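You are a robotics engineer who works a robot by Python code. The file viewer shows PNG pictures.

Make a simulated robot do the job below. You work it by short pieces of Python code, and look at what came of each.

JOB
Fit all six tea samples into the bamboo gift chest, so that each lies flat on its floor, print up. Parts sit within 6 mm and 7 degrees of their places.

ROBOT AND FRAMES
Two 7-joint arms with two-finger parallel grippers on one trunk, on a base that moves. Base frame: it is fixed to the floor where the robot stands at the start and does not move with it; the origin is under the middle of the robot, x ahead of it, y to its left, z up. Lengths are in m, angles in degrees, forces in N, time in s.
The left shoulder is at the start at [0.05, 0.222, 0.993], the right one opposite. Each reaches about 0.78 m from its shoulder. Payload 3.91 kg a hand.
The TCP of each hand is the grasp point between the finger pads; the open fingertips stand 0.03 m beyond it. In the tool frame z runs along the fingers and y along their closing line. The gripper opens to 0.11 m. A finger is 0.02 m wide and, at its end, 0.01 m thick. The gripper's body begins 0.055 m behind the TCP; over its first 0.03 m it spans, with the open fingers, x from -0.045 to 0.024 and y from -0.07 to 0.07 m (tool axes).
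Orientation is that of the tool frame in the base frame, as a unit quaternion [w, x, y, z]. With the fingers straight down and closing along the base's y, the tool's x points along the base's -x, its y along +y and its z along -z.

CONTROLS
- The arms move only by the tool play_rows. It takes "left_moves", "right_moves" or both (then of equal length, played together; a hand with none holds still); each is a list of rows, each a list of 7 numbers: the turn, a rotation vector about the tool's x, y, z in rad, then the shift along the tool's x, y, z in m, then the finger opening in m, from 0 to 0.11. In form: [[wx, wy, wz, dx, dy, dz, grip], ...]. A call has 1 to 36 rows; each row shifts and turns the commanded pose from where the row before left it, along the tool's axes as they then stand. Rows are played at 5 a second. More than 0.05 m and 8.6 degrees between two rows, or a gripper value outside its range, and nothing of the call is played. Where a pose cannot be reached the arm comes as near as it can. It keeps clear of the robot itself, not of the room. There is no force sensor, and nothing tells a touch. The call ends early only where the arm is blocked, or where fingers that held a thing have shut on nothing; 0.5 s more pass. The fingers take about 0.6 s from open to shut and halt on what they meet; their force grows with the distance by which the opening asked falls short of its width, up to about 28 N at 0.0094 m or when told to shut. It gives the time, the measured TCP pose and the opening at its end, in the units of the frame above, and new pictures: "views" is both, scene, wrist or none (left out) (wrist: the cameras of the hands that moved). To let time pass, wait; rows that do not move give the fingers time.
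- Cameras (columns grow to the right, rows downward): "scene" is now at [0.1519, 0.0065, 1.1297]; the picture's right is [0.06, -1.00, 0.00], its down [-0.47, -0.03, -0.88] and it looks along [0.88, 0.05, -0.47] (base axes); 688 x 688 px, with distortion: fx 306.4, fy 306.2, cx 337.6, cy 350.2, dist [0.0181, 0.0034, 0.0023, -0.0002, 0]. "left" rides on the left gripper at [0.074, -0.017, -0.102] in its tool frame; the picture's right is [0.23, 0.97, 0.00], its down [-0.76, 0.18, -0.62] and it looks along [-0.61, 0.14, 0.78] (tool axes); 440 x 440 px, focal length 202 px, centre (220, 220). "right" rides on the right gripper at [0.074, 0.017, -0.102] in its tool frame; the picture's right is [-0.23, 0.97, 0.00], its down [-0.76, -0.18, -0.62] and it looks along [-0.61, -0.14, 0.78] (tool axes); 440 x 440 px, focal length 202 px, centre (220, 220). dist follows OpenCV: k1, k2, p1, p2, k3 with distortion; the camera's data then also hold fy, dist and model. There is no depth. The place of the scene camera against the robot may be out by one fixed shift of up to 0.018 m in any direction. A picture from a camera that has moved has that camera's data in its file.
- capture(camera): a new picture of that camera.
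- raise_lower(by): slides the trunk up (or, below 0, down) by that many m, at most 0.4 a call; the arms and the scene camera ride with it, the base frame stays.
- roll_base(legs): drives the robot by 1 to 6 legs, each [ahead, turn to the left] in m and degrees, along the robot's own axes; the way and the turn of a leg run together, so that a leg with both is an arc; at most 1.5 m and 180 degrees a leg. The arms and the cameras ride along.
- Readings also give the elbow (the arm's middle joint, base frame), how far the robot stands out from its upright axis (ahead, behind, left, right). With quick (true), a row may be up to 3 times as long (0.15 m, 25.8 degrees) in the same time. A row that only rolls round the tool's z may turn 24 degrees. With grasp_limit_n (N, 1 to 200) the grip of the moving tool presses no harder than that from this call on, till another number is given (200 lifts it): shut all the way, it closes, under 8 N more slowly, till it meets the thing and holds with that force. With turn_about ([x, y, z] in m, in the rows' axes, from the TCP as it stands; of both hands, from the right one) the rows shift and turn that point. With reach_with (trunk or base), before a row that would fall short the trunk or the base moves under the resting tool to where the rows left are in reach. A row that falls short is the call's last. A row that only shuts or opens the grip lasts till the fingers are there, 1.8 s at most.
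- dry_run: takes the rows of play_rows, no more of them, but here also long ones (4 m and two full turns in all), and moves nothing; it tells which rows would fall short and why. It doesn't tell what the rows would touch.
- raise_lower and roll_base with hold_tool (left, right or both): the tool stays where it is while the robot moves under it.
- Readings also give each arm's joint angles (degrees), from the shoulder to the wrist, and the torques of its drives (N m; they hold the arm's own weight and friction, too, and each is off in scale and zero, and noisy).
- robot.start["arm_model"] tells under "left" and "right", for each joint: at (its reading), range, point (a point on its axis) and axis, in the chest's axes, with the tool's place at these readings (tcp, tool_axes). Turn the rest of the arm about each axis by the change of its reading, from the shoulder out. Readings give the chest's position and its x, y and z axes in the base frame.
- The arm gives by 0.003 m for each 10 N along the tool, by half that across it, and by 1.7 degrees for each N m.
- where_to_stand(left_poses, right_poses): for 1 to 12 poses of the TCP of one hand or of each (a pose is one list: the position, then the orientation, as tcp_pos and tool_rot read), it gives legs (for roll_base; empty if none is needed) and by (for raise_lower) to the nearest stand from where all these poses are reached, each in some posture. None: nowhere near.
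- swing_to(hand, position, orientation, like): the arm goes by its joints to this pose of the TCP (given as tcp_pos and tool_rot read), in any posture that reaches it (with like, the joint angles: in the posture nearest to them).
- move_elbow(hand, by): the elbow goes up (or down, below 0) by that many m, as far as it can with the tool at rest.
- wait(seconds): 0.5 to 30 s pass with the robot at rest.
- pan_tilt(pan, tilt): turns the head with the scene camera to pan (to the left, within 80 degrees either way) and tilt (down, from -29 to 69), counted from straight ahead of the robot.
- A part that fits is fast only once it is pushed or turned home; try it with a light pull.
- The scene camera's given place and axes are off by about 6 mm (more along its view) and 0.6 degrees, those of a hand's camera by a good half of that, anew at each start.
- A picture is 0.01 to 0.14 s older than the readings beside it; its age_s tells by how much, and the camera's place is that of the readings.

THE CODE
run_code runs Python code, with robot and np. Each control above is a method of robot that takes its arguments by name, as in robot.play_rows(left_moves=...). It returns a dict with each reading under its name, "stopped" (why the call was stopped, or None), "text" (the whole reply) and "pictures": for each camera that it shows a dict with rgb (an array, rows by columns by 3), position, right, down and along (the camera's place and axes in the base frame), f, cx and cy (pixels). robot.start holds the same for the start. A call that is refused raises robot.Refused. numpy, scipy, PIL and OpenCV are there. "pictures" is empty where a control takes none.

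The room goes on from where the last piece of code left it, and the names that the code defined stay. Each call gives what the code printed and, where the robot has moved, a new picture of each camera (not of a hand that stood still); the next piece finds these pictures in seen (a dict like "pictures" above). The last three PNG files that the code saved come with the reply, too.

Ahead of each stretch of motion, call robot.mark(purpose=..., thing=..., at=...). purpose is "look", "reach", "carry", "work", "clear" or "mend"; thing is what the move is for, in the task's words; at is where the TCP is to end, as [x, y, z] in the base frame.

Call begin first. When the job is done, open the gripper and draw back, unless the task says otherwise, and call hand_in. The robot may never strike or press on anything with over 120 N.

Request:
begin()

```text
The code runs in /workdir/runs/start0.
t: 0.0
left_tcp_pos: [0.3565, 0.1876, 1.0967]
left_tool_rot: [-0.001, 0.0, 1.0, 0.0]
left_grip_width: 0.1103
left_joint angles: [132.7, 41.7, -88.7, 94.6, 126.9, -115.2, 61.9]
left_joint torques: [9.65, -2.94, 3.98, -2.23, -0.18, -0.05, 0.24]
left_elbow: [0.2232, 0.4024, 1.1542]
right_tcp_pos: [0.3153, -0.1307, 1.101]
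right_tool_rot: [0.0, 0.0, 1.0, 0.001]
right_grip_width: 0.1099
right_joint angles: [128.6, 35.1, -77.4, 99.7, -49.2, 115.2, -102.2]
right_joint torques: [6.67, -1.27, 4.45, -2.42, 0.07, 0.0, 0.0]
right_elbow: [0.2454, -0.3802, 1.1529]
trunk travel left (down, up): [-0.235, 0.247]
robot x, y, heading: [-0.0007, 0.0018, -0.1]
stands out: [0.404, 0.293, 0.468, 0.443]
chest position: [-0.0002, 0.0001, 0.9937]
chest axes: [[1.0, 0.0, 0.0], [0.0, 1.0, 0.0], [0.0, 0.0, 1.0]]
head pan, tilt: [3.3, 28.4]
at 0 s; pictures: scene, right, left
```

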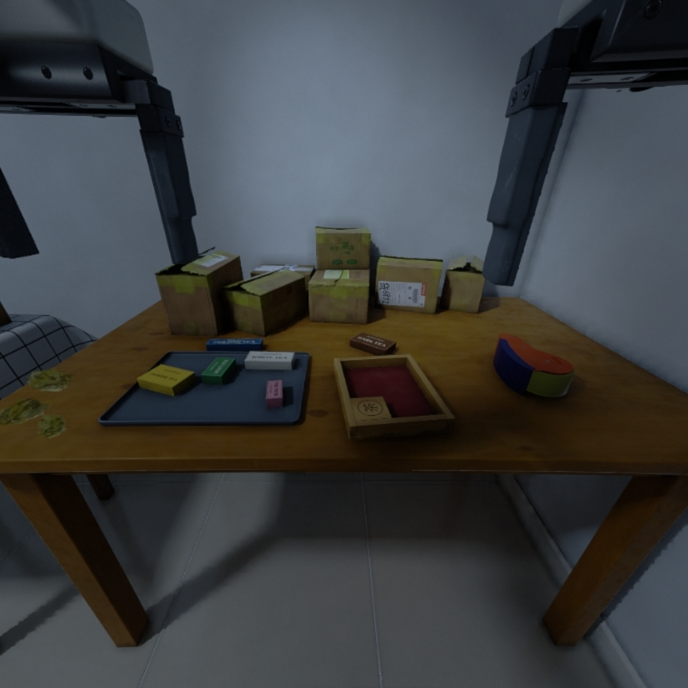

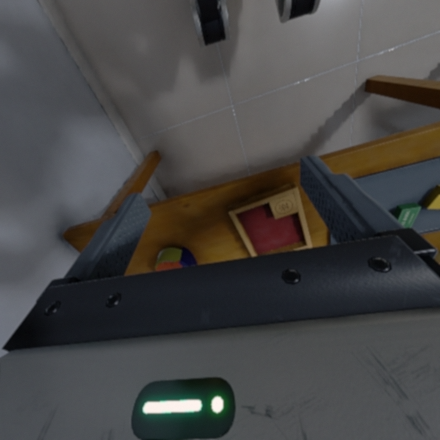

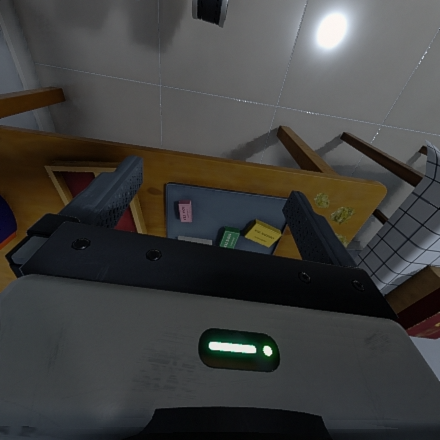

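```python
from PIL import Image
import cv2
print(robot.start.keys())
print(robot.start['text'])
print(robot.start['arm_model'])
p=robot.start['pictures']
for k in p:
    print(k,{a:(b if a!='rgb' else b.shape) for a,b in p[k].items()})
def crop(im,box,s,name,gain=1.0):
    x0,y0,x1,y1=box
    c=im[y0:y1,x0:x1].astype(np.float32)
    c=cv2.resize(c,None,fx=s,fy=s,interpolation=cv2.INTER_CUBIC)
    c=255*(np.clip(c*gain,0,255)/255)**0.8
    Image.fromarray(c.astype(np.uint8)).save(name)
S0=p['scene']
crop(S0['rgb'],(90,315,330,435),5,'a.png',1.6)
crop(S0['rgb'],(320,320,470,450),7,'b.png',1.6)
```

```text
dict_keys(['stopped', 'text', 't', 'left_tcp_pos', 'left_tool_rot', 'left_grip_width', 'left_joint angles', 'left_joint torques', 'left_elbow', 'right_tcp_pos', 'right_tool_rot', 'right_grip_width', 'right_joint angles', 'right_joint torques', 'right_elbow', 'trunk travel left (down, up)', 'robot x, y, heading', 'stands out', 'chest position', 'chest axes', 'head pan, tilt', 'pictures', 'arm_model'])
t: 0.0
left_tcp_pos: [0.3565, 0.1876, 1.0967]
left_tool_rot: [-0.001, 0.0, 1.0, 0.0]
left_grip_width: 0.1103
left_joint angles: [132.7, 41.7, -88.7, 94.6, 126.9, -115.2, 61.9]
left_joint torques: [9.65, -2.94, 3.98, -2.23, -0.18, -0.05, 0.24]
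left_elbow: [0.2232, 0.4024, 1.1542]
right_tcp_pos: [0.3153, -0.1307, 1.101]
right_tool_rot: [0.0, 0.0, 1.0, 0.001]
right_grip_width: 0.1099
right_joint angles: [128.6, 35.1, -77.4, 99.7, -49.2, 115.2, -102.2]
right_joint torques: [6.67, -1.27, 4.45, -2.42, 0.07, 0.0, 0.0]
right_elbow: [0.2454, -0.3802, 1.1529]
trunk travel left (down, up): [-0.235, 0.247]
robot x, y, heading: [-0.0007, 0.0018, -0.1]
stands out: [0.404, 0.293, 0.468, 0.443]
chest position: [-0.0002, 0.0001, 0.9937]
chest axes: [[1.0, 0.0, 0.0], [0.0, 1.0, 0.0], [0.0, 0.0, 1.0]]
head pan, tilt: [3.3, 28.4]
{'left': {'at': [132.73, 41.65, -88.7, 94.59, 126.87, -115.17, 61.87], 'range': [[-66.0, 170.0], [-23.0, 147.0], [-147.0, 147.0], [2.0, 144.0], [-164.0, 164.0], [-115.0, 115.0], [-172.0, 172.0]], 'point': [[0.05, 0.1578, 0.0], [0.05, 0.2222, 0.0], [0.099, 0.2816, 0.0453], [0.2228, 0.4051, 0.1602], [0.2739, 0.3436, 0.2103], [0.3575, 0.1874, 0.2936], [0.3575, 0.1874, 0.2386]], 'axis': [[0.0, -1.0, 0.0], [-0.6786, 0.0, 0.7345], [-0.5488, -0.6646, -0.507], [0.6895, -0.0169, -0.7241], [-0.4273, 0.7978, -0.4254], [-0.8816, -0.472, 0.0002], [0.0001, 0.0003, 1.0]], 'slides': [False, False, False, False, False, False, False], 'tcp': [0.3575, 0.1873, 0.1036], 'tool_axes': [[-1.0, -0.0006, 0.0001], [-0.0006, 1.0, -0.0003], [-0.0001, -0.0003, -1.0]]}, 'right': {'at': [128.57, 35.15, -77.44, 99.73, -49.24, 115.16, -102.19], 'range': [[-66.0, 170.0], [-23.0, 147.0], [-147.0, 147.0], [2.0, 144.0], [-164.0, 164.0], [-115.0, 115.0], [-172.0, 172.0]], 'point': [[0.05, -0.1578, 0.0], [0.05, -0.2222, 0.0], [0.1071, -0.2736, 0.0455], [0.2463, -0.3776, 0.1621], [0.2776, -0.3048, 0.2133], [0.315, -0.1317, 0.2968], [0.3151, -0.1316, 0.2418]], 'axis': [[0.0, -1.0, 0.0], [0.6235, 0.0, -0.7818], [0.6393, -0.5757, 0.5098], [-0.7065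, -0.1778, 0.6851], [0.1913, 0.884, 0.4266], [-0.9774, 0.2115, 0.0], [0.0003, 0.0015, -1.0]], 'slides': [False, False, False, False, False, False, False], 'tcp': [0.3151, -0.1314, 0.1068], 'tool_axes': [[-1.0, 0.0003, -0.0003], [0.0003, 1.0, 0.0015], [0.0003, 0.0015, -1.0]]}}
scene {'position': array([0.1519, 0.0065, 1.1297]), 'right': array([ 0.0584, -0.9983,  0.    ]), 'down': array([-0.4742, -0.0277, -0.88  ]), 'along': array([ 0.8785,  0.0514, -0.475 ]), 'f': 306.4, 'cx': 337.6, 'cy': 350.2, 'fy': 306.2, 'dist': array([ 0.0181,  0.0034,  0.0023, -0.0002,  0.    ]), 'model': 'radial', 'age_s': 0.049, 'rgb': (688, 688, 3)}
right {'position': array([ 0.2413, -0.1132,  1.203 ]), 'right': array([0.2285, 0.9736, 0.0026]), 'down': array([ 0.7612, -0.1803,  0.6229]), 'along': array([ 0.6068, -0.1404, -0.7824]), 'f': 202.1, 'cx': 220.0, 'cy': 220.0, 'age_s': 0.026, 'rgb': (440, 440, 3)}
left {'position': array([0.2827, 0.1703, 1.1996]), 'right': array([-2.276e-01,  9.738e-01,  1.000e-04]), 'down': array([0.7624, 0.1781, 0.6222]), 'along': array([ 0.6058,  0.1416, -0.7829]), 'f': 202.1, 'cx': 220.0, 'cy': 220.0, 'age_s': 0.033, 'rgb': (440, 440, 3)}
at 0 s; pictures: a.png, b.png
```

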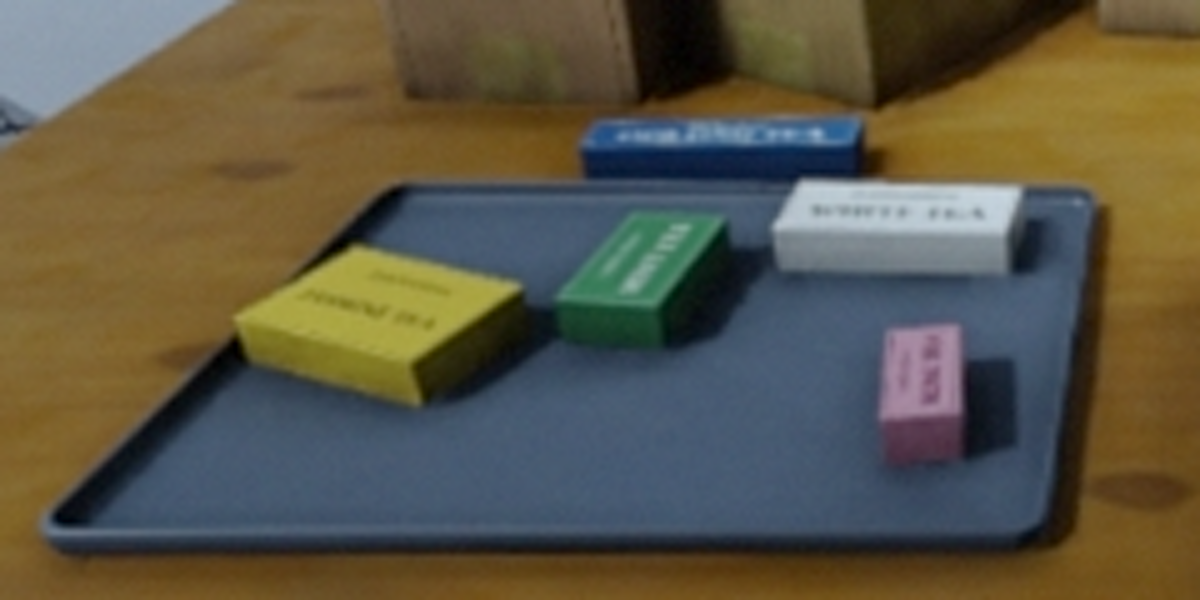

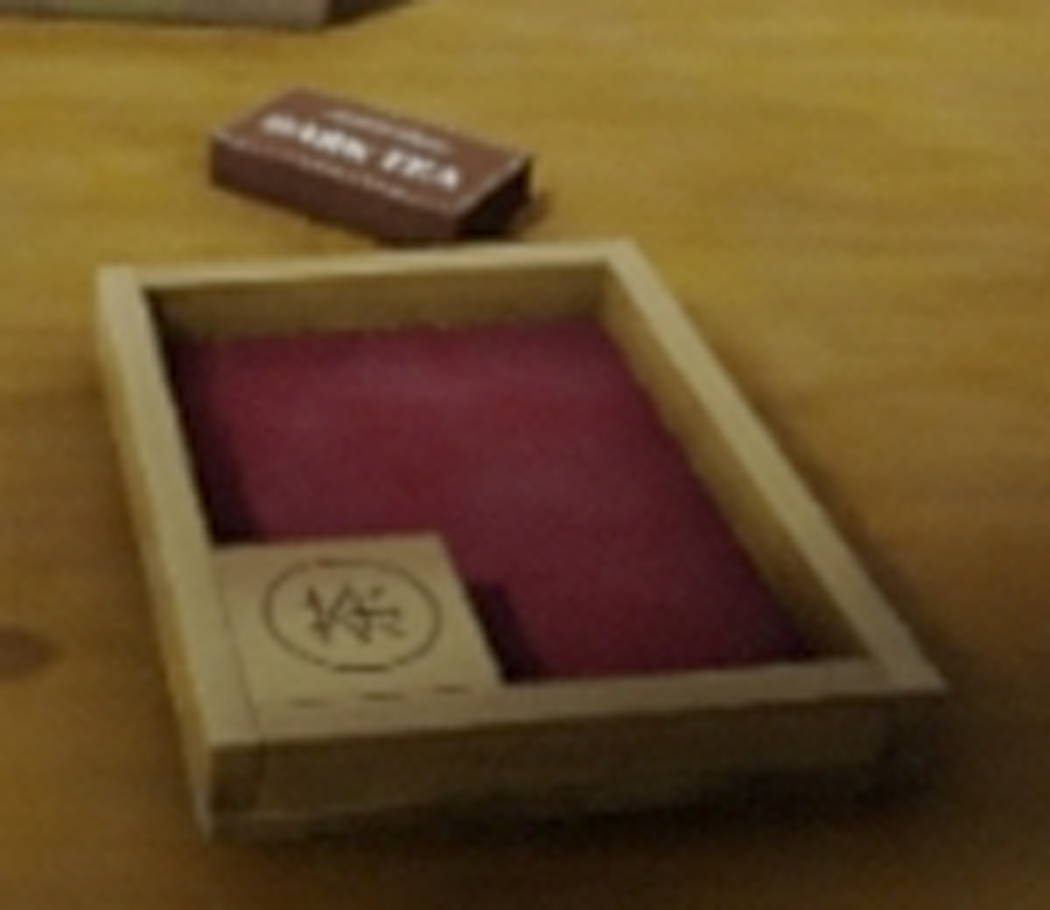

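```python
def cap(name,n=6):
    ims=[]
    for i in range(n):
        r=robot.capture(camera=name); c=r['pictures'][name]; ims.append(c['rgb'].astype(np.float32))
    c=dict(c); c['rgb']=np.mean(ims,0); return c
S0=cap('scene',8); L0=cap('left'); R0=cap('right')
print({a:b for a,b in S0.items() if a!='rgb'})
print({a:b for a,b in L0.items() if a!='rgb'})
crop(L0['rgb'],(30,150,300,260),5,'a.png',1.6)
crop(R0['rgb'],(210,160,440,270),6,'b.png',1.6)
crop(S0['rgb'],(320,320,470,450),8,'c.png',1.8)
```

```text
{'position': array([0.1519, 0.0065, 1.1297]), 'right': array([ 0.0584, -0.9983,  0.    ]), 'down': array([-0.4742, -0.0277, -0.88  ]), 'along': array([ 0.8785,  0.0514, -0.475 ]), 'f': 306.4, 'cx': 337.6, 'cy': 350.2, 'fy': 306.2, 'dist': array([ 0.0181,  0.0034,  0.0023, -0.0002,  0.    ]), 'model': 'radial', 'age_s': 0.049}
{'position': array([0.2827, 0.1703, 1.1996]), 'right': array([-2.276e-01,  9.738e-01,  1.000e-04]), 'down': array([0.7624, 0.1781, 0.6222]), 'along': array([ 0.6058,  0.1416, -0.7829]), 'f': 202.1, 'cx': 220.0, 'cy': 220.0, 'age_s': 0.033}
at 0 s; pictures: a.png, b.png, c.png
```

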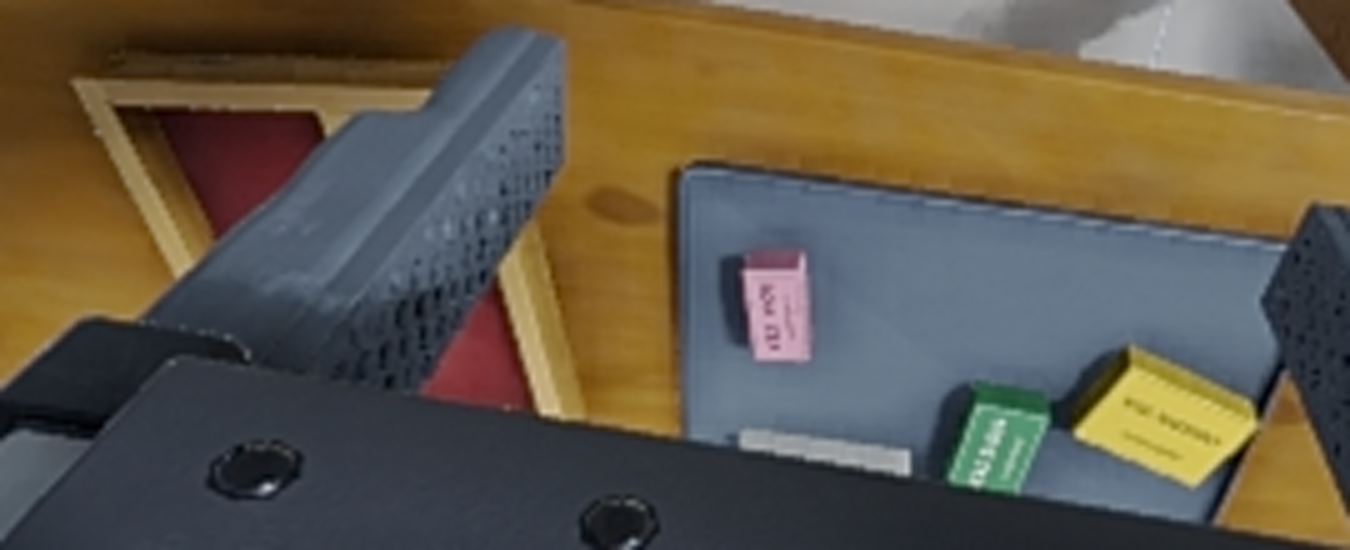

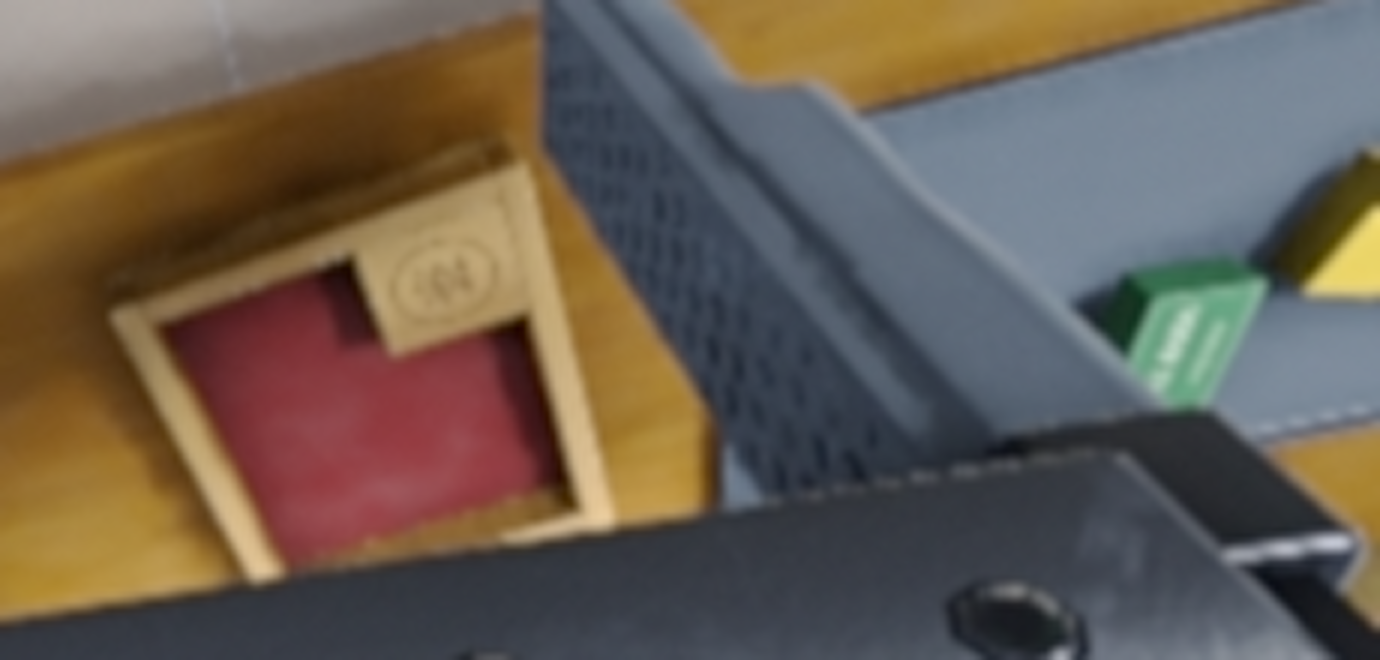

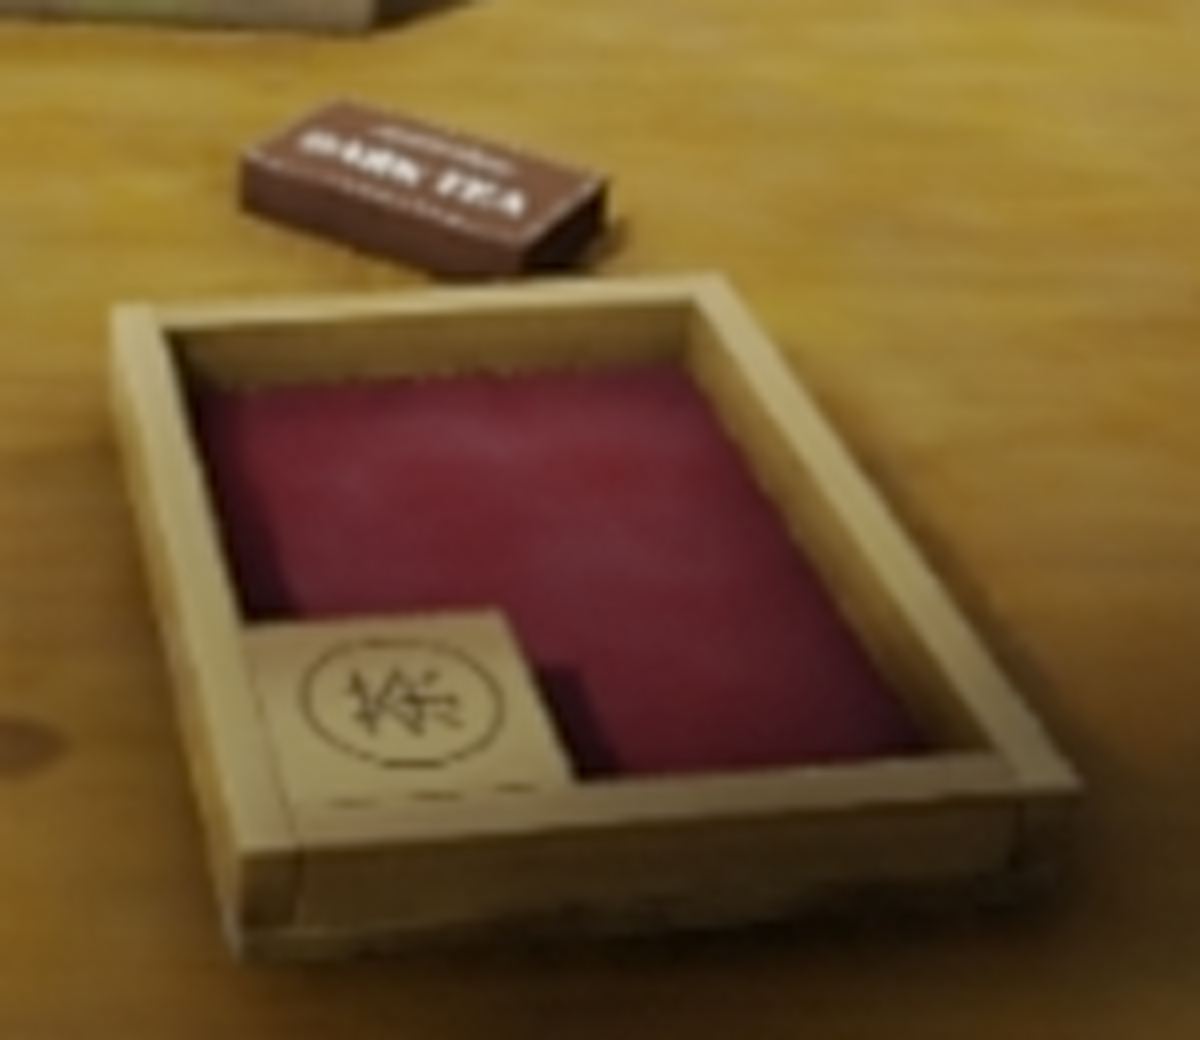

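```python
from scipy.spatial.transform import Rotation as Rot
from scipy.optimize import least_squares
np.set_printoptions(precision=4,suppress=True,linewidth=160)
def ray(c,uv):
    x=(uv[0]-c['cx'])/c['f']; y=(uv[1]-c['cy'])/c.get('fy',c['f'])
    if 'dist' in c:
        q=cv2.undistortPoints(np.array([[[x,y]]],float),np.eye(3),np.array(c['dist'],float))[0,0]; x,y=q
    d=x*np.array(c['right'])+y*np.array(c['down'])+np.array(c['along'])
    return np.array(c['position'],float),d/np.linalg.norm(d)
def proj(c,P):
    P=np.atleast_2d(P)-c['position']
    z=P@c['along']; x=P@c['right']/z; y=P@c['down']/z
    if 'dist' in c:
        k1,k2,p1,p2,k3=c['dist']; r2=x*x+y*y; k=1+k1*r2+k2*r2**2+k3*r2**3
        x,y=x*k+2*p1*x*y+p2*(r2+2*x*x), y*k+p1*(r2+2*y*y)+2*p2*x*y
    return np.stack([c['cx']+c['f']*x,c['cy']+c.get('fy',c['f'])*y],1)
def onz(c,uv,z):
    o,d=ray(c,uv); return o+d*(z-o[2])/d[2]
def tri(obs):
    A=np.zeros((3,3));b=np.zeros(3)
    for c,uv in obs:
        o,d=ray(c,uv);M=np.eye(3)-np.outer(d,d);A+=M;b+=M@o
    P=np.linalg.solve(A,b)
    return P,[np.round(proj(c,P)[0]-uv,1) for c,uv in obs]
sc=lambda U,V:np.array([320+U/8,320+V/8])
sa=lambda U,V:np.array([90+U/5,315+V/5])
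la=lambda U,V:np.array([30+U/5,150+V/5])
rb=lambda U,V:np.array([210+U/6,160+V/6])
print('chest NR',tri([(S0,sc(1083,787)),(R0,rb(110,313)),(L0,la(73,80))]))
print('chest NR hands',tri([(R0,rb(110,313)),(L0,la(73,80))]))
print('chest NL',tri([(S0,sc(238,853)),(R0,rb(524,163))]))
print('block',tri([(S0,sc(500,609)),(R0,rb(392,357))]))
print('FL inner',tri([(S0,sc(162,329)),(R0,rb(580,511))]))
print('pink',tri([(S0,sa(881,420)),(L0,la(806,267))]),tri([(S0,sa(962,417)),(L0,la(743,268))]))
print('yellow',tri([(S0,sa(413,365)),(L0,la(1139,364))]),tri([(S0,sa(523,286)),(L0,la(1074,431)),(R0,rb(1303,292))]))
print('green',tri([(S0,sa(556,299)),(L0,la(1049,423)),(R0,rb(1268,280))]),tri([(S0,sa(661,306)),(L0,la(978,404)),(R0,rb(1150,293))]))
```

```text
chest NR (array([ 0.544 , -0.1591,  0.7916]), [array([-1.1,  3.9]), array([0.9, 0.9]), array([-2.9,  0.9])])
chest NR hands (array([ 0.5484, -0.162 ,  0.78  ]), [array([-0. , -0.2]), array([-0.1,  0.2])])
chest NL (array([0.4971, 0.006 , 0.812 ]), [array([1.8, 1.9]), array([1.6, 0.9])])
block (array([ 0.579 , -0.0474,  0.8098]), [array([1.2, 1.2]), array([1. , 0.6])])
FL inner (array([0.6878, 0.0306, 0.8126]), [array([0.9, 1. ]), array([0.9, 0.6])])
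pink (array([0.563, 0.159, 0.803]), [array([-3.8,  3. ]), array([-2.8,  1.8])]) (array([0.5704, 0.1312, 0.8011]), [array([-2.7,  2.4]), array([-2.1,  1.4])])
yellow (array([0.5772, 0.3293, 0.8107]), [array([-4.4,  2.3]), array([-2.7,  1.5])]) (array([0.6325, 0.314 , 0.8061]), [array([-2.2,  3.3]), array([-2.3,  1.5]), array([1.7, 0.4])])
green (array([0.6272, 0.2995, 0.8048]), [array([-2.5,  3. ]), array([-1.9,  0.5]), array([1.3, 1.4])]) (array([0.6274, 0.2598, 0.801 ]), [array([-2.5,  3.8]), array([-2.3,  0.8]), array([1.7, 1.5])])
at 0 s; pictures: none, as the robot has not moved
```

```python
crop(S0['rgb'],(130,330,250,405),11,'a.png',2.0)
crop(S0['rgb'],(200,330,305,415),11,'b.png',1.8)
crop(L0['rgb'],(165,190,290,255),10,'c.png',1.4)
```

```text
at 0 s; pictures: a.png, b.png, c.png
```

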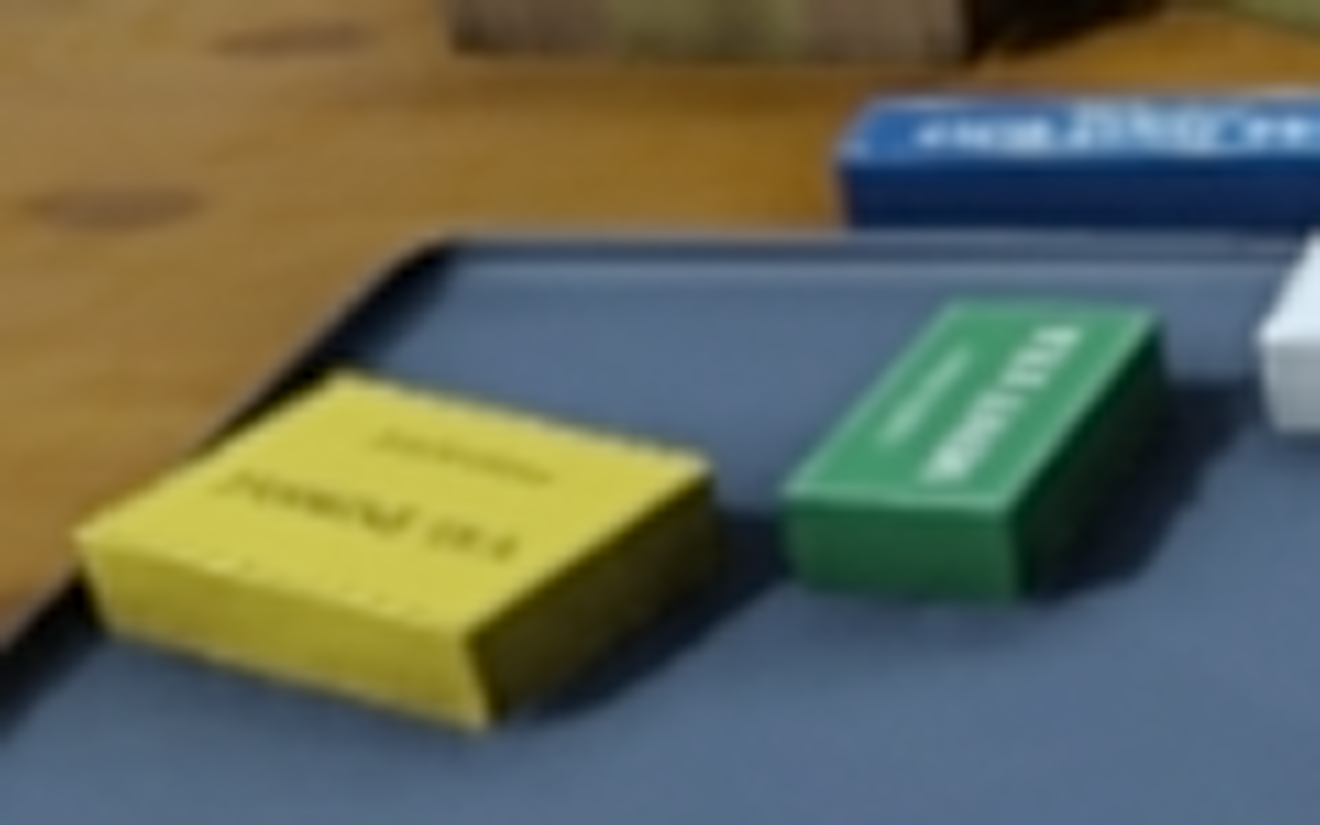

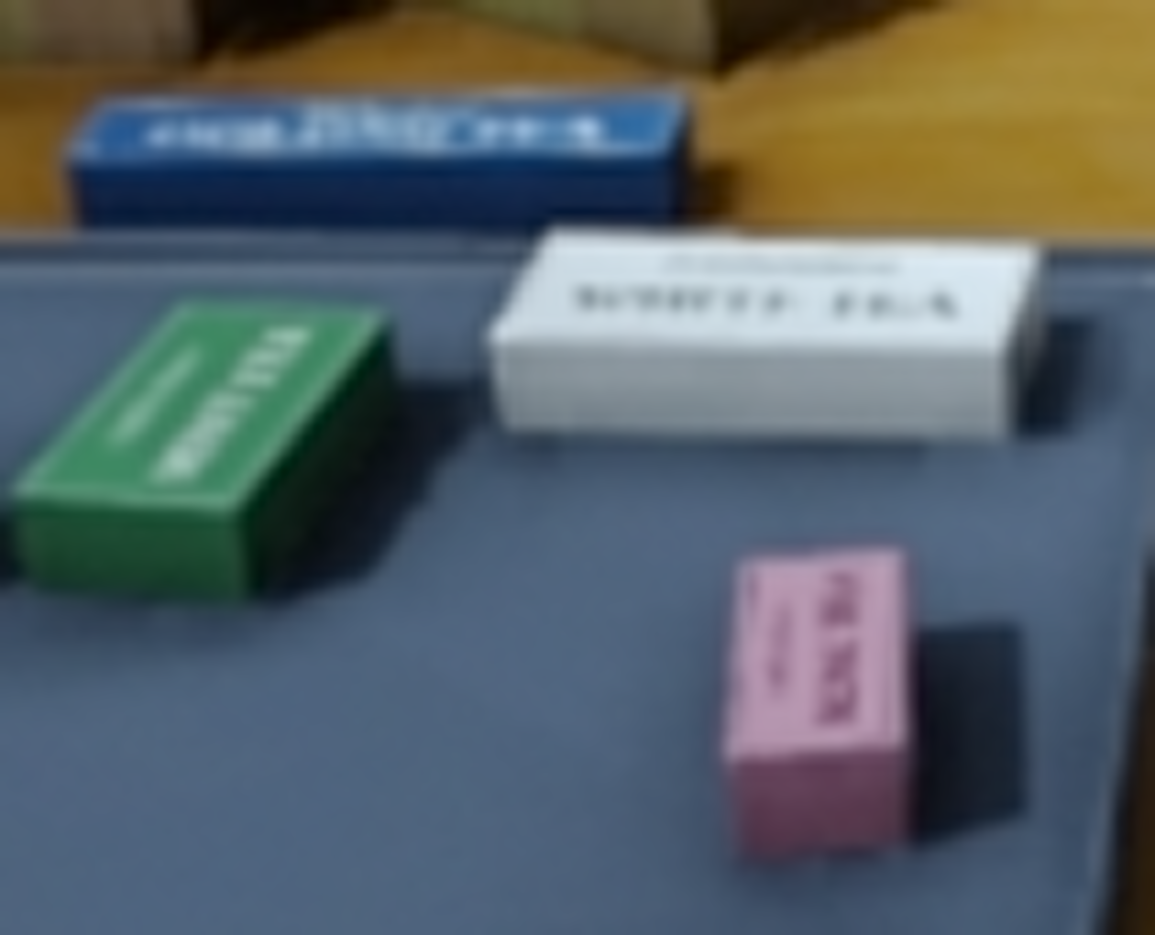

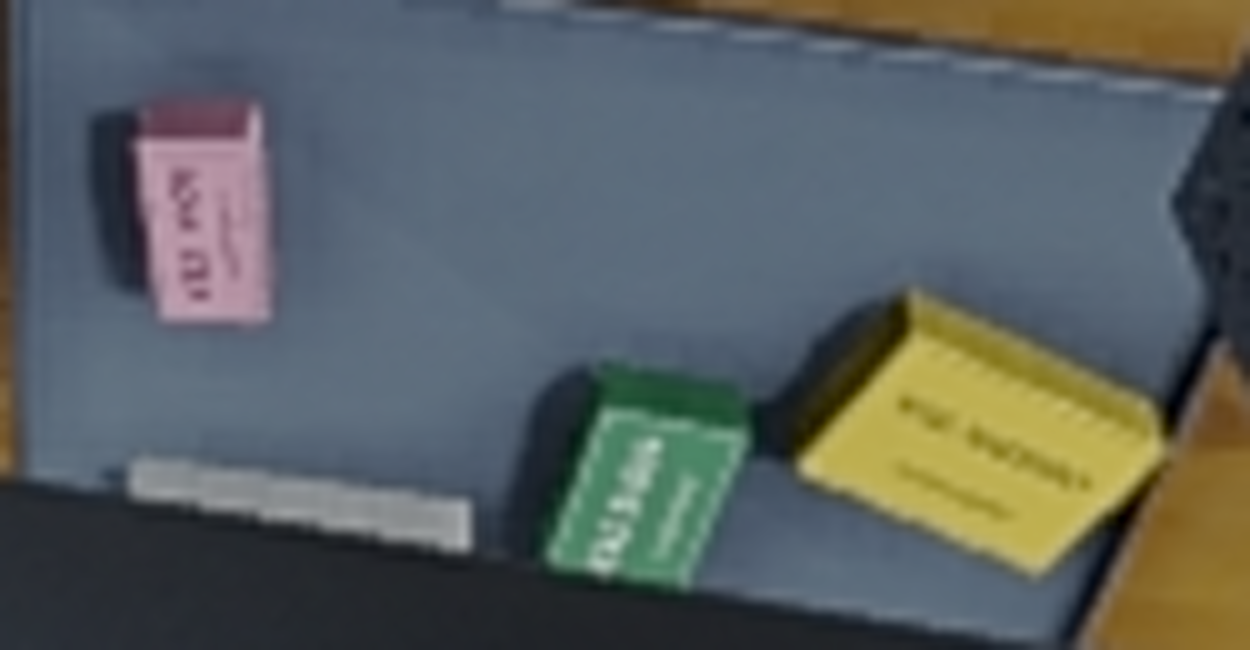

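```python
A_=lambda U,V:np.array([130+U/11,330+V/11]); B_=lambda U,V:np.array([200+U/11,330+V/11]); C_=lambda U,V:np.array([165+U/10,190+V/10])
views={'S0':('scene',S0),'L0':('left',L0),'R0':('right',R0)}
obs=[]
def add(v,o,f,lst):
    for k,U,V in lst: obs.append((v,o,k,f(U,V)))
add('S0','yellow',A_,[((-1,-1,1),75,537),((1,-1,1),467,637),((1,1,1),714,464),((-1,1,1),338,368),((1,-1,0),487,733),((-1,-1,0),105,632)])
add('L0','yellow',C_,[((1,-1,1),918,328),((1,1,1),797,470),((-1,1,1),1037,579),((-1,-1,1),1170,445),((1,-1,0),908,286)])
add('R0','yellow',rb,[((1,1,1),1303,292)])
add('S0','green',A_,[((-1,1,1),783,495),((-1,-1,1),1008,510),((1,-1,1),1158,310),((1,1,1),950,297),((-1,-1,0),1020,602),((-1,1,0),797,588)])
add('L0','green',C_,[((-1,-1,1),603,406),((-1,1,1),752,431),((-1,-1,0),598,362),((-1,1,0),742,386)])
add('R0','green',rb,[((-1,1,1),1268,280),((-1,-1,1),1150,293)])
add('S0','white',B_,[((-1,-1,1),490,335),((1,-1,1),1005,347),((1,1,1),1042,243),((-1,1,1),547,230),((-1,-1,0),502,430),((1,-1,0),1008,439)])
add('L0','white',C_,[((1,-1,0),130,457),((-1,-1,0),470,499)])
add('S0','blue',B_,[((-1,-1,1),65,163),((1,-1,1),668,156),((1,1,1),688,92),((-1,1,1),110,98)])
add('S0','pink',B_,[((-1,1,1),727,755),((-1,-1,1),908,746),((1,-1,1),904,547),((1,1,1),737,553),((-1,1,0),737,857),((-1,-1,0),912,847)])
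add('L0','pink',C_,[((-1,-1,1),134,140),((-1,1,1),250,140),((-1,1,0),260,100),((1,-1,1),163,322),((1,1,1),268,322)])
add('S0','dark',sc,[((-1,-1,1),240,153),((1,-1,1),522,243),((1,1,1),608,177),((-1,1,1),338,95),((-1,-1,0),242,210),((1,1,0),603,232)])
add('S0','chest',sc,[('oNL',238,853),('oNR',1083,787),('oFR',722,273),('oFL',110,305),('iFL',162,329),('iFR',693,300),('iNR',992,752),('bC',500,609),('bL',243,625),('bN',576,782),('fFR',686,362),('tNL',236,960)])
add('R0','chest',rb,[('oNR',110,313),('oNL',524,163),('iNR',160,327),('bC',392,357),('bL',527,318),('bN',352,257),('iFL',580,511),('tNL',497,140)])
add('L0','chest',la,[('oNR',73,80),('iNR',107,106),('bN',318,112)])
names=['yellow','green','white','blue','pink','dark']
P0={'scene':np.zeros(6),'left':np.zeros(6),'right':np.zeros(6),'z':np.array([0.76,0.003,0.022]),
 'yellow':np.array([0.63,0.37,-2.0,0.08,0.06]),'green':np.array([0.68,0.28,0,0.07,0.04]),'white':np.array([0.72,0.18,-1.57,0.1,0.04]),
 'blue':np.array([0.8,0.28,-1.57,0.12,0.03]),'pink':np.array([0.6,0.15,0.1,0.05,0.027]),'dark':np.array([0.8,-0.04,-2.0,0.08,0.05]),
 'chest':np.array([0.62,-0.06,0.17,0.19,0.14,0.012,0.035,0.01,0.055,0.055])}
def R2(a): return np.array([[np.cos(a),-np.sin(a)],[np.sin(a),np.cos(a)]])
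def fixcam(c,e):
    M=np.stack([c['right'],c['down'],c['along']],1); U,_,Vt=np.linalg.svd(M); M=U@Vt
    d=dict(c); d['position']=np.array(c['position'])+M@e[:3]; M2=M@Rot.from_rotvec(e[3:6]).as_matrix()
    d['right'],d['down'],d['along']=M2.T; return d
def pt(P,o,k):
    zt,tr,h=P['z']
    if o=='chest':
        x,y,a,L,W,t,H,fl,bu,bv=P[o]
        if k[0]=='b':
            l={'C':(-L/2+bu,W/2-bv),'L':(-L/2+bu,W/2),'N':(-L/2,W/2-bv)}[k[1]]; z=zt+H
        else:
            su=1 if k[1]=='F' else -1; sv=1 if k[2]=='L' else -1; e=t if k[0] in 'ot' else 0
            l=(su*(L/2+e),sv*(W/2+e)); z=zt+{'o':H,'i':H,'f':fl,'t':0}[k[0]]
        return np.r_[np.array([x,y])+R2(a)@l,z]
    x,y,a,L,W=P[o]
    return np.r_[np.array([x,y])+R2(a)@(k[0]*L/2,k[1]*W/2),zt+(0 if o in('blue','dark') else tr)+h*k[2]]
def pack(P): return np.concatenate([P[k] for k in P])
def unpack(v,P):
    o={};i=0
    for k in P: o[k]=v[i:i+len(P[k])]; i+=len(P[k])
    return o
d2r=np.pi/180
def res(v):
    P=unpack(v,P0); cams={k:fixcam(c,P[n]) for k,(n,c) in views.items()}
    r=[(proj(cams[vw],pt(P,o,k))[0]-uv)/0.4 for vw,o,k,uv in obs]
    r.append(P['scene']/np.r_[0.009,0.009,0.011,[0.5*d2r]*3])
    for n in('left','right'): r.append(P[n]/np.r_[0.002,0.002,0.003,[0.3*d2r]*3])
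    r.append([(P['z'][1]-0.003)/0.002])
    return np.concatenate(r)
s=least_squares(res,pack(P0),loss='soft_l1'); P1=unpack(s.x,P0)
sd=unpack(np.sqrt(np.diag(np.linalg.inv(s.jac.T@s.jac))),P0)
for k in P1: print(k,P1[k],'\n   +-',sd[k])
print(np.sqrt(np.mean(s.fun**2)))
for (vw,o,k,uv),r in zip(obs,s.fun[:2*len(obs)].reshape(-1,2)):
    if np.abs(r).max()>1.5: print(vw,o,k,r*0.4)
```

```text
scene [-0.0003  0.0139 -0.0047 -0.0019 -0.0003 -0.0152] 
   +- [0.0031 0.0043 0.0027 0.0043 0.0048 0.0031]
left [-0.0003  0.0007 -0.0011  0.0006 -0.0004 -0.0018] 
   +- [0.002  0.002  0.0029 0.0043 0.0046 0.0038]
right [ 0.0002 -0.0003  0.0009  0.0004 -0.0105 -0.001 ] 
   +- [0.002  0.0019 0.0028 0.0042 0.0061 0.0037]
z [0.7499 0.004  0.0207] 
   +- [0.0087 0.0018 0.0006]
yellow [ 0.6404  0.3808 -1.8485  0.0879  0.0595] 
   +- [0.0078 0.0064 0.0096 0.0019 0.0013]
green [ 0.6828  0.2909 -0.0176  0.0737  0.0435] 
   +- [0.0084 0.005  0.0125 0.0019 0.001 ]
white [ 0.7343  0.1941 -1.526   0.1035  0.0444] 
   +- [0.0092 0.0038 0.0136 0.002  0.0019]
blue [ 0.8067  0.302  -1.4528  0.1311  0.032 ] 
   +- [0.0108 0.0056 0.0166 0.0026 0.0021]
pink [0.6117 0.1534 0.2263 0.0594 0.0292] 
   +- [0.007  0.0031 0.0106 0.0015 0.0007]
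dark [ 0.8436 -0.0425 -2.1337  0.1007  0.0572] 
   +- [0.0111 0.0036 0.0135 0.0021 0.0019]
chest [ 0.6406 -0.059   0.1955  0.1939  0.151   0.0131  0.0281  0.0075  0.0605  0.0599] 
   +- [0.0074 0.0032 0.0048 0.0036 0.0027 0.0005 0.0012 0.0017 0.0014 0.0012]
0.8011009815279313
S0 yellow (-1, 1, 1) [0.5971 0.7202]
R0 green (-1, -1, 1) [0.4575 0.6547]
R0 chest iNR [-1.6122  0.0252]
R0 chest bL [ 0.014  -0.7789]
R0 chest tNL [ 1.0092 -1.3567]
L0 chest oNR [-1.0147 -0.3503]
L0 chest iNR [1.0508 0.1704]
at 0 s; pictures: none, as the robot has not moved
```

```python
cells={'yellow':(6,4),'green':(5,3),'white':(7,3),'blue':(9,2),'pink':(4,2),'dark':(7,4)}
def solve(G,left,cur,out):
    if not left: out.append(dict(cur)); return
    i,j=np.argwhere(G==0)[0]
    for n in left:
        for a,b in {cells[n],cells[n][::-1]}:
            if i+a<=13 and j+b<=10 and not G[i:i+a,j:j+b].any():
                G[i:i+a,j:j+b]=1; cur[n]=(int(i),int(j),a,b); solve(G,[m for m in left if m!=n],cur,out); G[i:i+a,j:j+b]=0; del cur[n]
G=np.zeros((13,10),int); G[:4,6:]=1; sols=[]; solve(G,list(cells),{},sols)
for so in sols:
    print(so); T=np.full((13,10),'#')
    for n,(i,j,a,b) in so.items(): T[i:i+a,j:j+b]=n[0]
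    print('\n'.join(' '.join(r[::-1]) for r in T[::-1]))
crop(L0['rgb'],(0,130,440,330),3,'a.png',1.8)
crop(R0['rgb'],(0,130,440,330),3,'b.png',1.8)
crop(S0['rgb'],(0,0,688,320),2,'c.png',2.5)
```

```text
{'blue': (0, 0, 9, 2), 'yellow': (0, 2, 6, 4), 'pink': (4, 6, 2, 4), 'green': (6, 2, 3, 5), 'white': (6, 7, 7, 3), 'dark': (9, 0, 4, 7)}
w w w d d d d d d d
w w w d d d d d d d
w w w d d d d d d d
w w w d d d d d d d
w w w g g g g g b b
w w w g g g g g b b
w w w g g g g g b b
p p p p y y y y b b
p p p p y y y y b b
# # # # y y y y b b
# # # # y y y y b b
# # # # y y y y b b
# # # # y y y y b b
at 0 s; pictures: a.png, b.png, c.png
```

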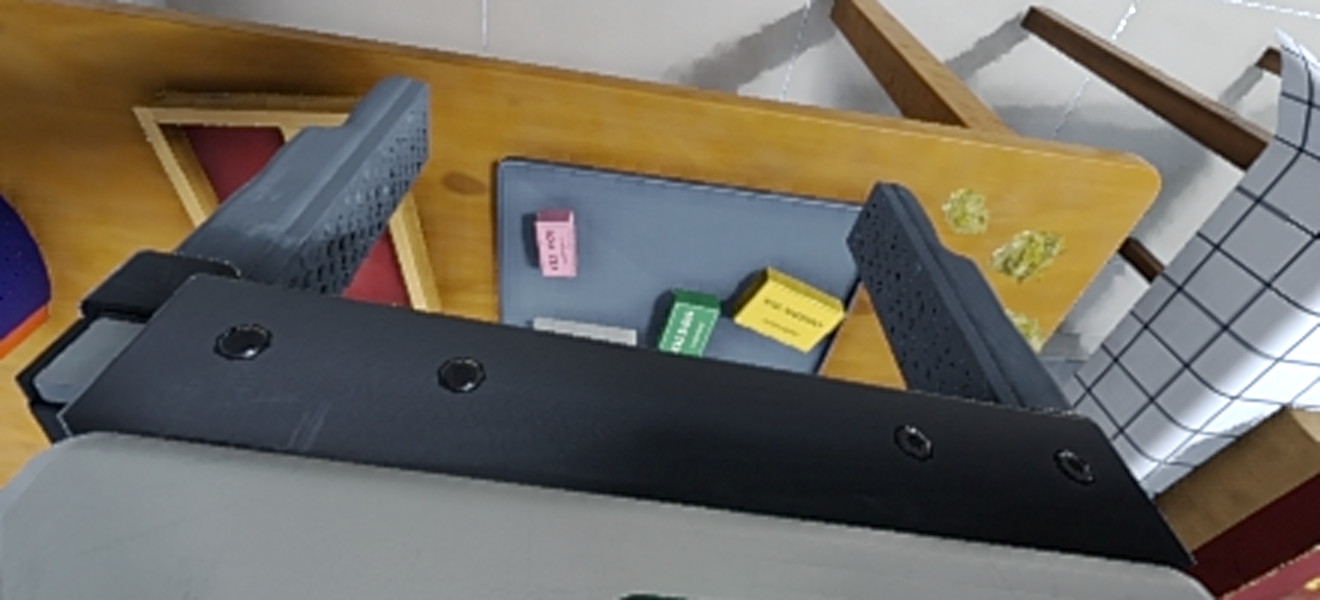

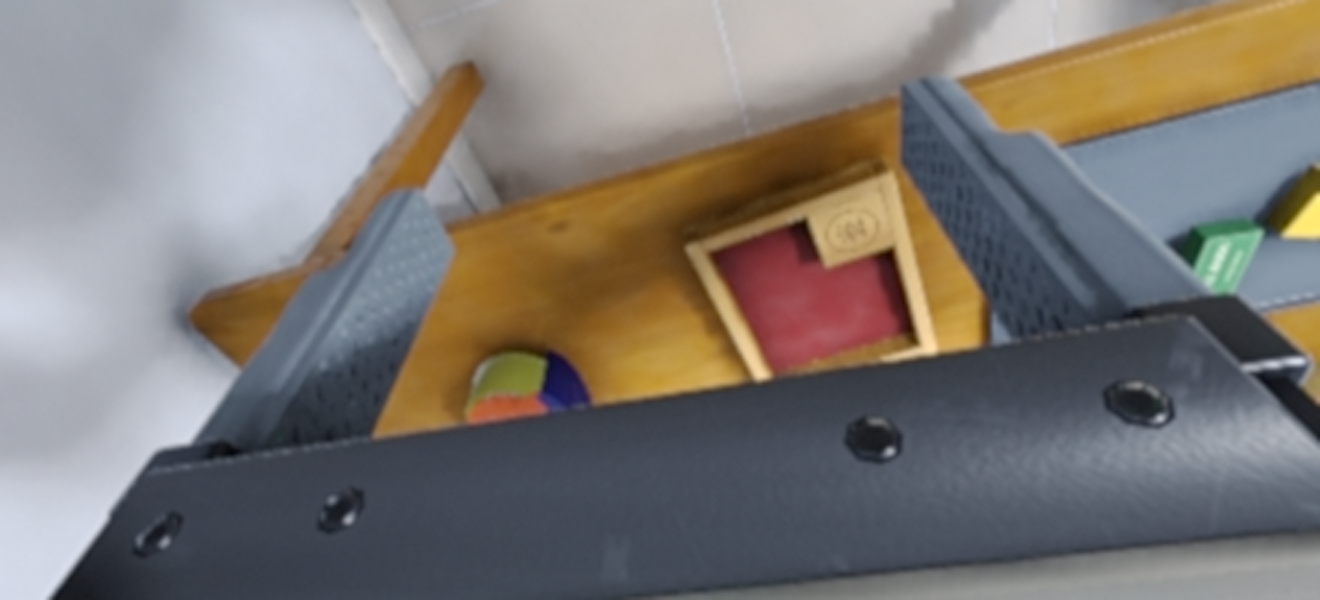

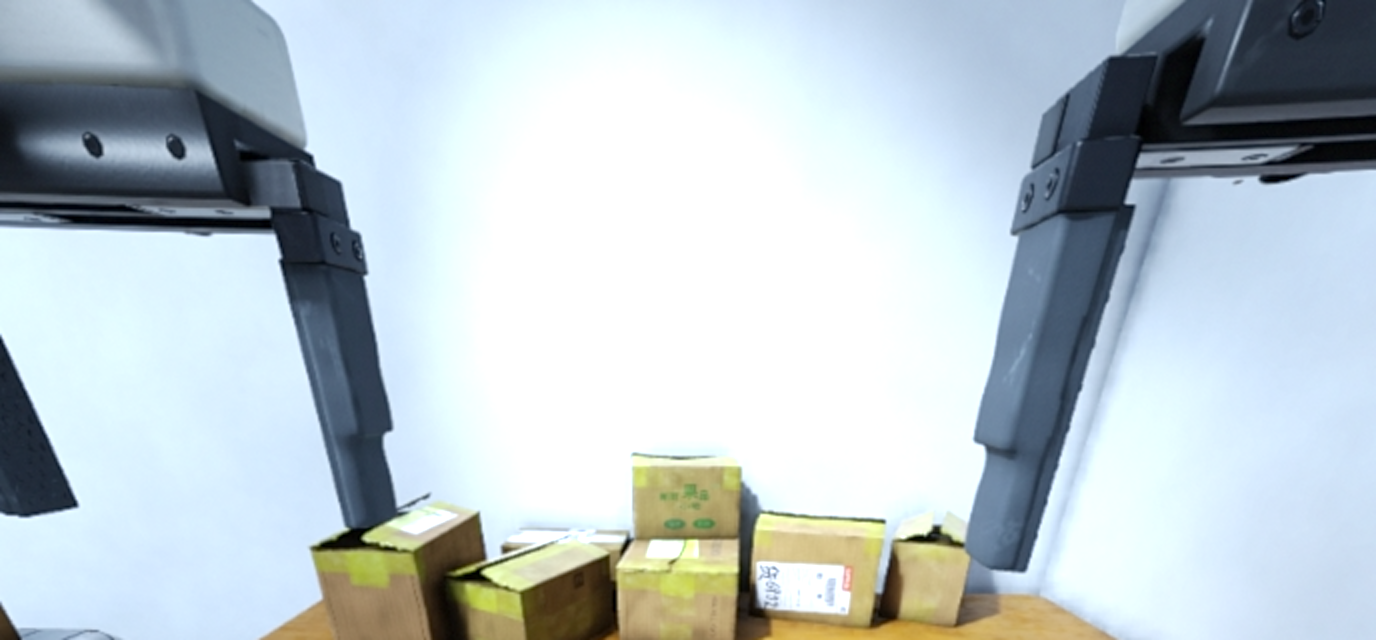

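```python
S0c=fixcam(S0,P1['scene'])
for n,uv,z in [('edge',(100,461),.75),('edge',(340,460),.75),('edge',(600,461),.75),('wall',(503,478),0),('wall',(640,680),0),('legL',(135,645),0),('legR',(560,645),0),
 ('box1',(171,334),.75),('box1',(218,335),.75),('box2',(265,336),.75),('box3',(310,321),.75),('box3',(367,323),.75),('toy',(520,393),.75),('toy',(494,366),.75),('tray',(100,422),.76),('tray',(302,422),.76),('tray',(311,352),.76),('tray',(168,351),.76)]:
    print(n,onz(S0c,uv,z))
for uv in [(215,44),(300,20),(300,0),(260,0),(340,0)]:
    print(uv,[onz(R0,uv,z) for z in (0.08,0.75)])
def Rdown(yaw):  # yaw 0: closing along base y
    return Rot.from_euler('z',yaw)*Rot.from_matrix(np.diag([-1.,1,-1]))
def quat(R): q=R.as_quat(); return [float(q[3]),*map(float,q[:3])]
def pose(p,yaw): return [*map(float,p),*quat(Rdown(yaw))]
cy=P1['chest'][2]
Lp=[pose([.807,.302,.80],-1.45),pose([.807,.302,.86],-1.45),pose([.64,.38,.8],-0.28),pose([.61,.15,.8],.22),pose([.622,-.123,.8],cy),pose([.622,-.123,.88],cy)]
Rp=[pose([.844,-.042,.8],1.0),pose([.844,-.042,.87],1.0),pose([.71,-.07,.8],cy+np.pi/2)]
print(robot.where_to_stand(left_poses=Lp)['text'])
print(robot.where_to_stand(right_poses=Rp)['text'])
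```

```text
edge [0.4464 0.3756 0.75  ]
edge [0.4727 0.0196 0.75  ]
edge [ 0.5057 -0.376   0.75  ]
wall [ 1.1066 -0.6656  0.    ]
wall [ 0.5156 -0.7581  0.    ]
legL [0.4802 0.5654 0.    ]
legR [ 0.5631 -0.5947  0.    ]
box1 [0.875  0.5083 0.75  ]
box1 [0.8803 0.3795 0.75  ]
box2 [0.8858 0.2503 0.75  ]
box3 [1.0016 0.1429 0.75  ]
box3 [ 1.003  -0.0313  0.75  ]
toy [ 0.6744 -0.3345  0.75  ]
toy [ 0.7784 -0.3224  0.75  ]
tray [0.5163 0.4264 0.76  ]
tray [0.5405 0.089  0.76  ]
tray [0.7885 0.109  0.76  ]
tray [0.7638 0.4511 0.76  ]
(215, 44) [array([ 0.189 , -0.1195,  0.08  ]), array([ 0.2202, -0.1158,  0.75  ])]
(300, 20) [array([0.1963, 0.227 , 0.08  ]), array([0.2231, 0.024 , 0.75  ])]
(300, 0) [array([0.1402, 0.2263, 0.08  ]), array([0.2005, 0.0238, 0.75  ])]
(260, 0) [array([0.1055, 0.078 , 0.08  ]), array([ 0.1865, -0.0361,  0.75  ])]
(340, 0) [array([0.175 , 0.3748, 0.08  ]), array([0.2146, 0.0836, 0.75  ])]
legs: [[0.3, 0.0]]
by: 0.1
legs: [[0.0, 14.0], [0.3092, 0.0], [0.0, 1.0]]
by: 0.0
at 0 s; pictures: scene
```

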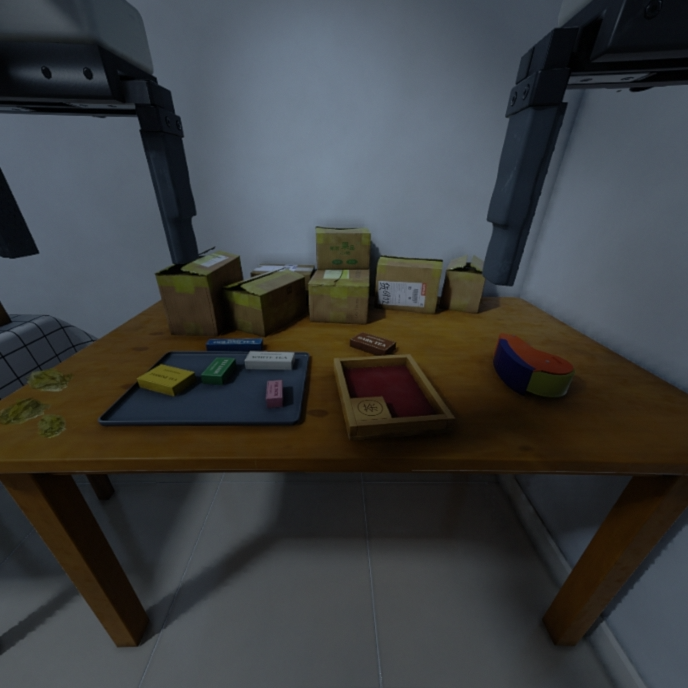

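```python
robot.mark(purpose="look",thing="tea samples and bamboo gift chest",at=[0.3153,-0.1307,1.101])
r=robot.pan_tilt(pan=5,tilt=56); print(r['text'])
S1=cap('scene',6); print({a:b for a,b in S1.items() if a!='rgb'})
crop(S1['rgb'],(0,0,688,688),2,'a.png',1.8)
```

```text
t: 1.3
left_tcp_pos: [0.3565, 0.1876, 1.0967]
left_tool_rot: [-0.001, 0.0, 1.0, 0.0]
left_grip_width: 0.1103
left_joint angles: [132.7, 41.7, -88.7, 94.6, 126.9, -115.2, 61.9]
left_joint torques: [9.53, -3.07, 3.89, -2.41, -0.21, 0.0, 0.23]
left_elbow: [0.2232, 0.4024, 1.1542]
right_tcp_pos: [0.3153, -0.1307, 1.101]
right_tool_rot: [0.0, 0.0, 1.0, 0.001]
right_grip_width: 0.1099
right_joint angles: [128.6, 35.1, -77.4, 99.7, -49.2, 115.2, -102.2]
right_joint torques: [6.72, -1.51, 4.82, -2.25, 0.05, -0.03, 0.01]
right_elbow: [0.2454, -0.3802, 1.1529]
trunk travel left (down, up): [-0.235, 0.247]
robot x, y, heading: [-0.0007, 0.0018, -0.1]
stands out: [0.404, 0.293, 0.468, 0.443]
chest position: [-0.0002, 0.0001, 0.9937]
chest axes: [[1.0, 0.0, 0.0], [0.0, 1.0, 0.0], [0.0, 0.0, 1.0]]
head pan, tilt: [4.9, 56.0]
{'position': array([0.1241, 0.0072, 1.0813]), 'right': array([ 0.0861, -0.9963,  0.    ]), 'down': array([-0.8262, -0.0714, -0.5588]), 'along': array([ 0.5568,  0.0481, -0.8293]), 'f': 306.4, 'cx': 337.6, 'cy': 350.2, 'fy': 306.2, 'dist': array([ 0.0181,  0.0034,  0.0023, -0.0002,  0.    ]), 'model': 'radial', 'age_s': 0.037}
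at 1 s; pictures: scene, a.png
```

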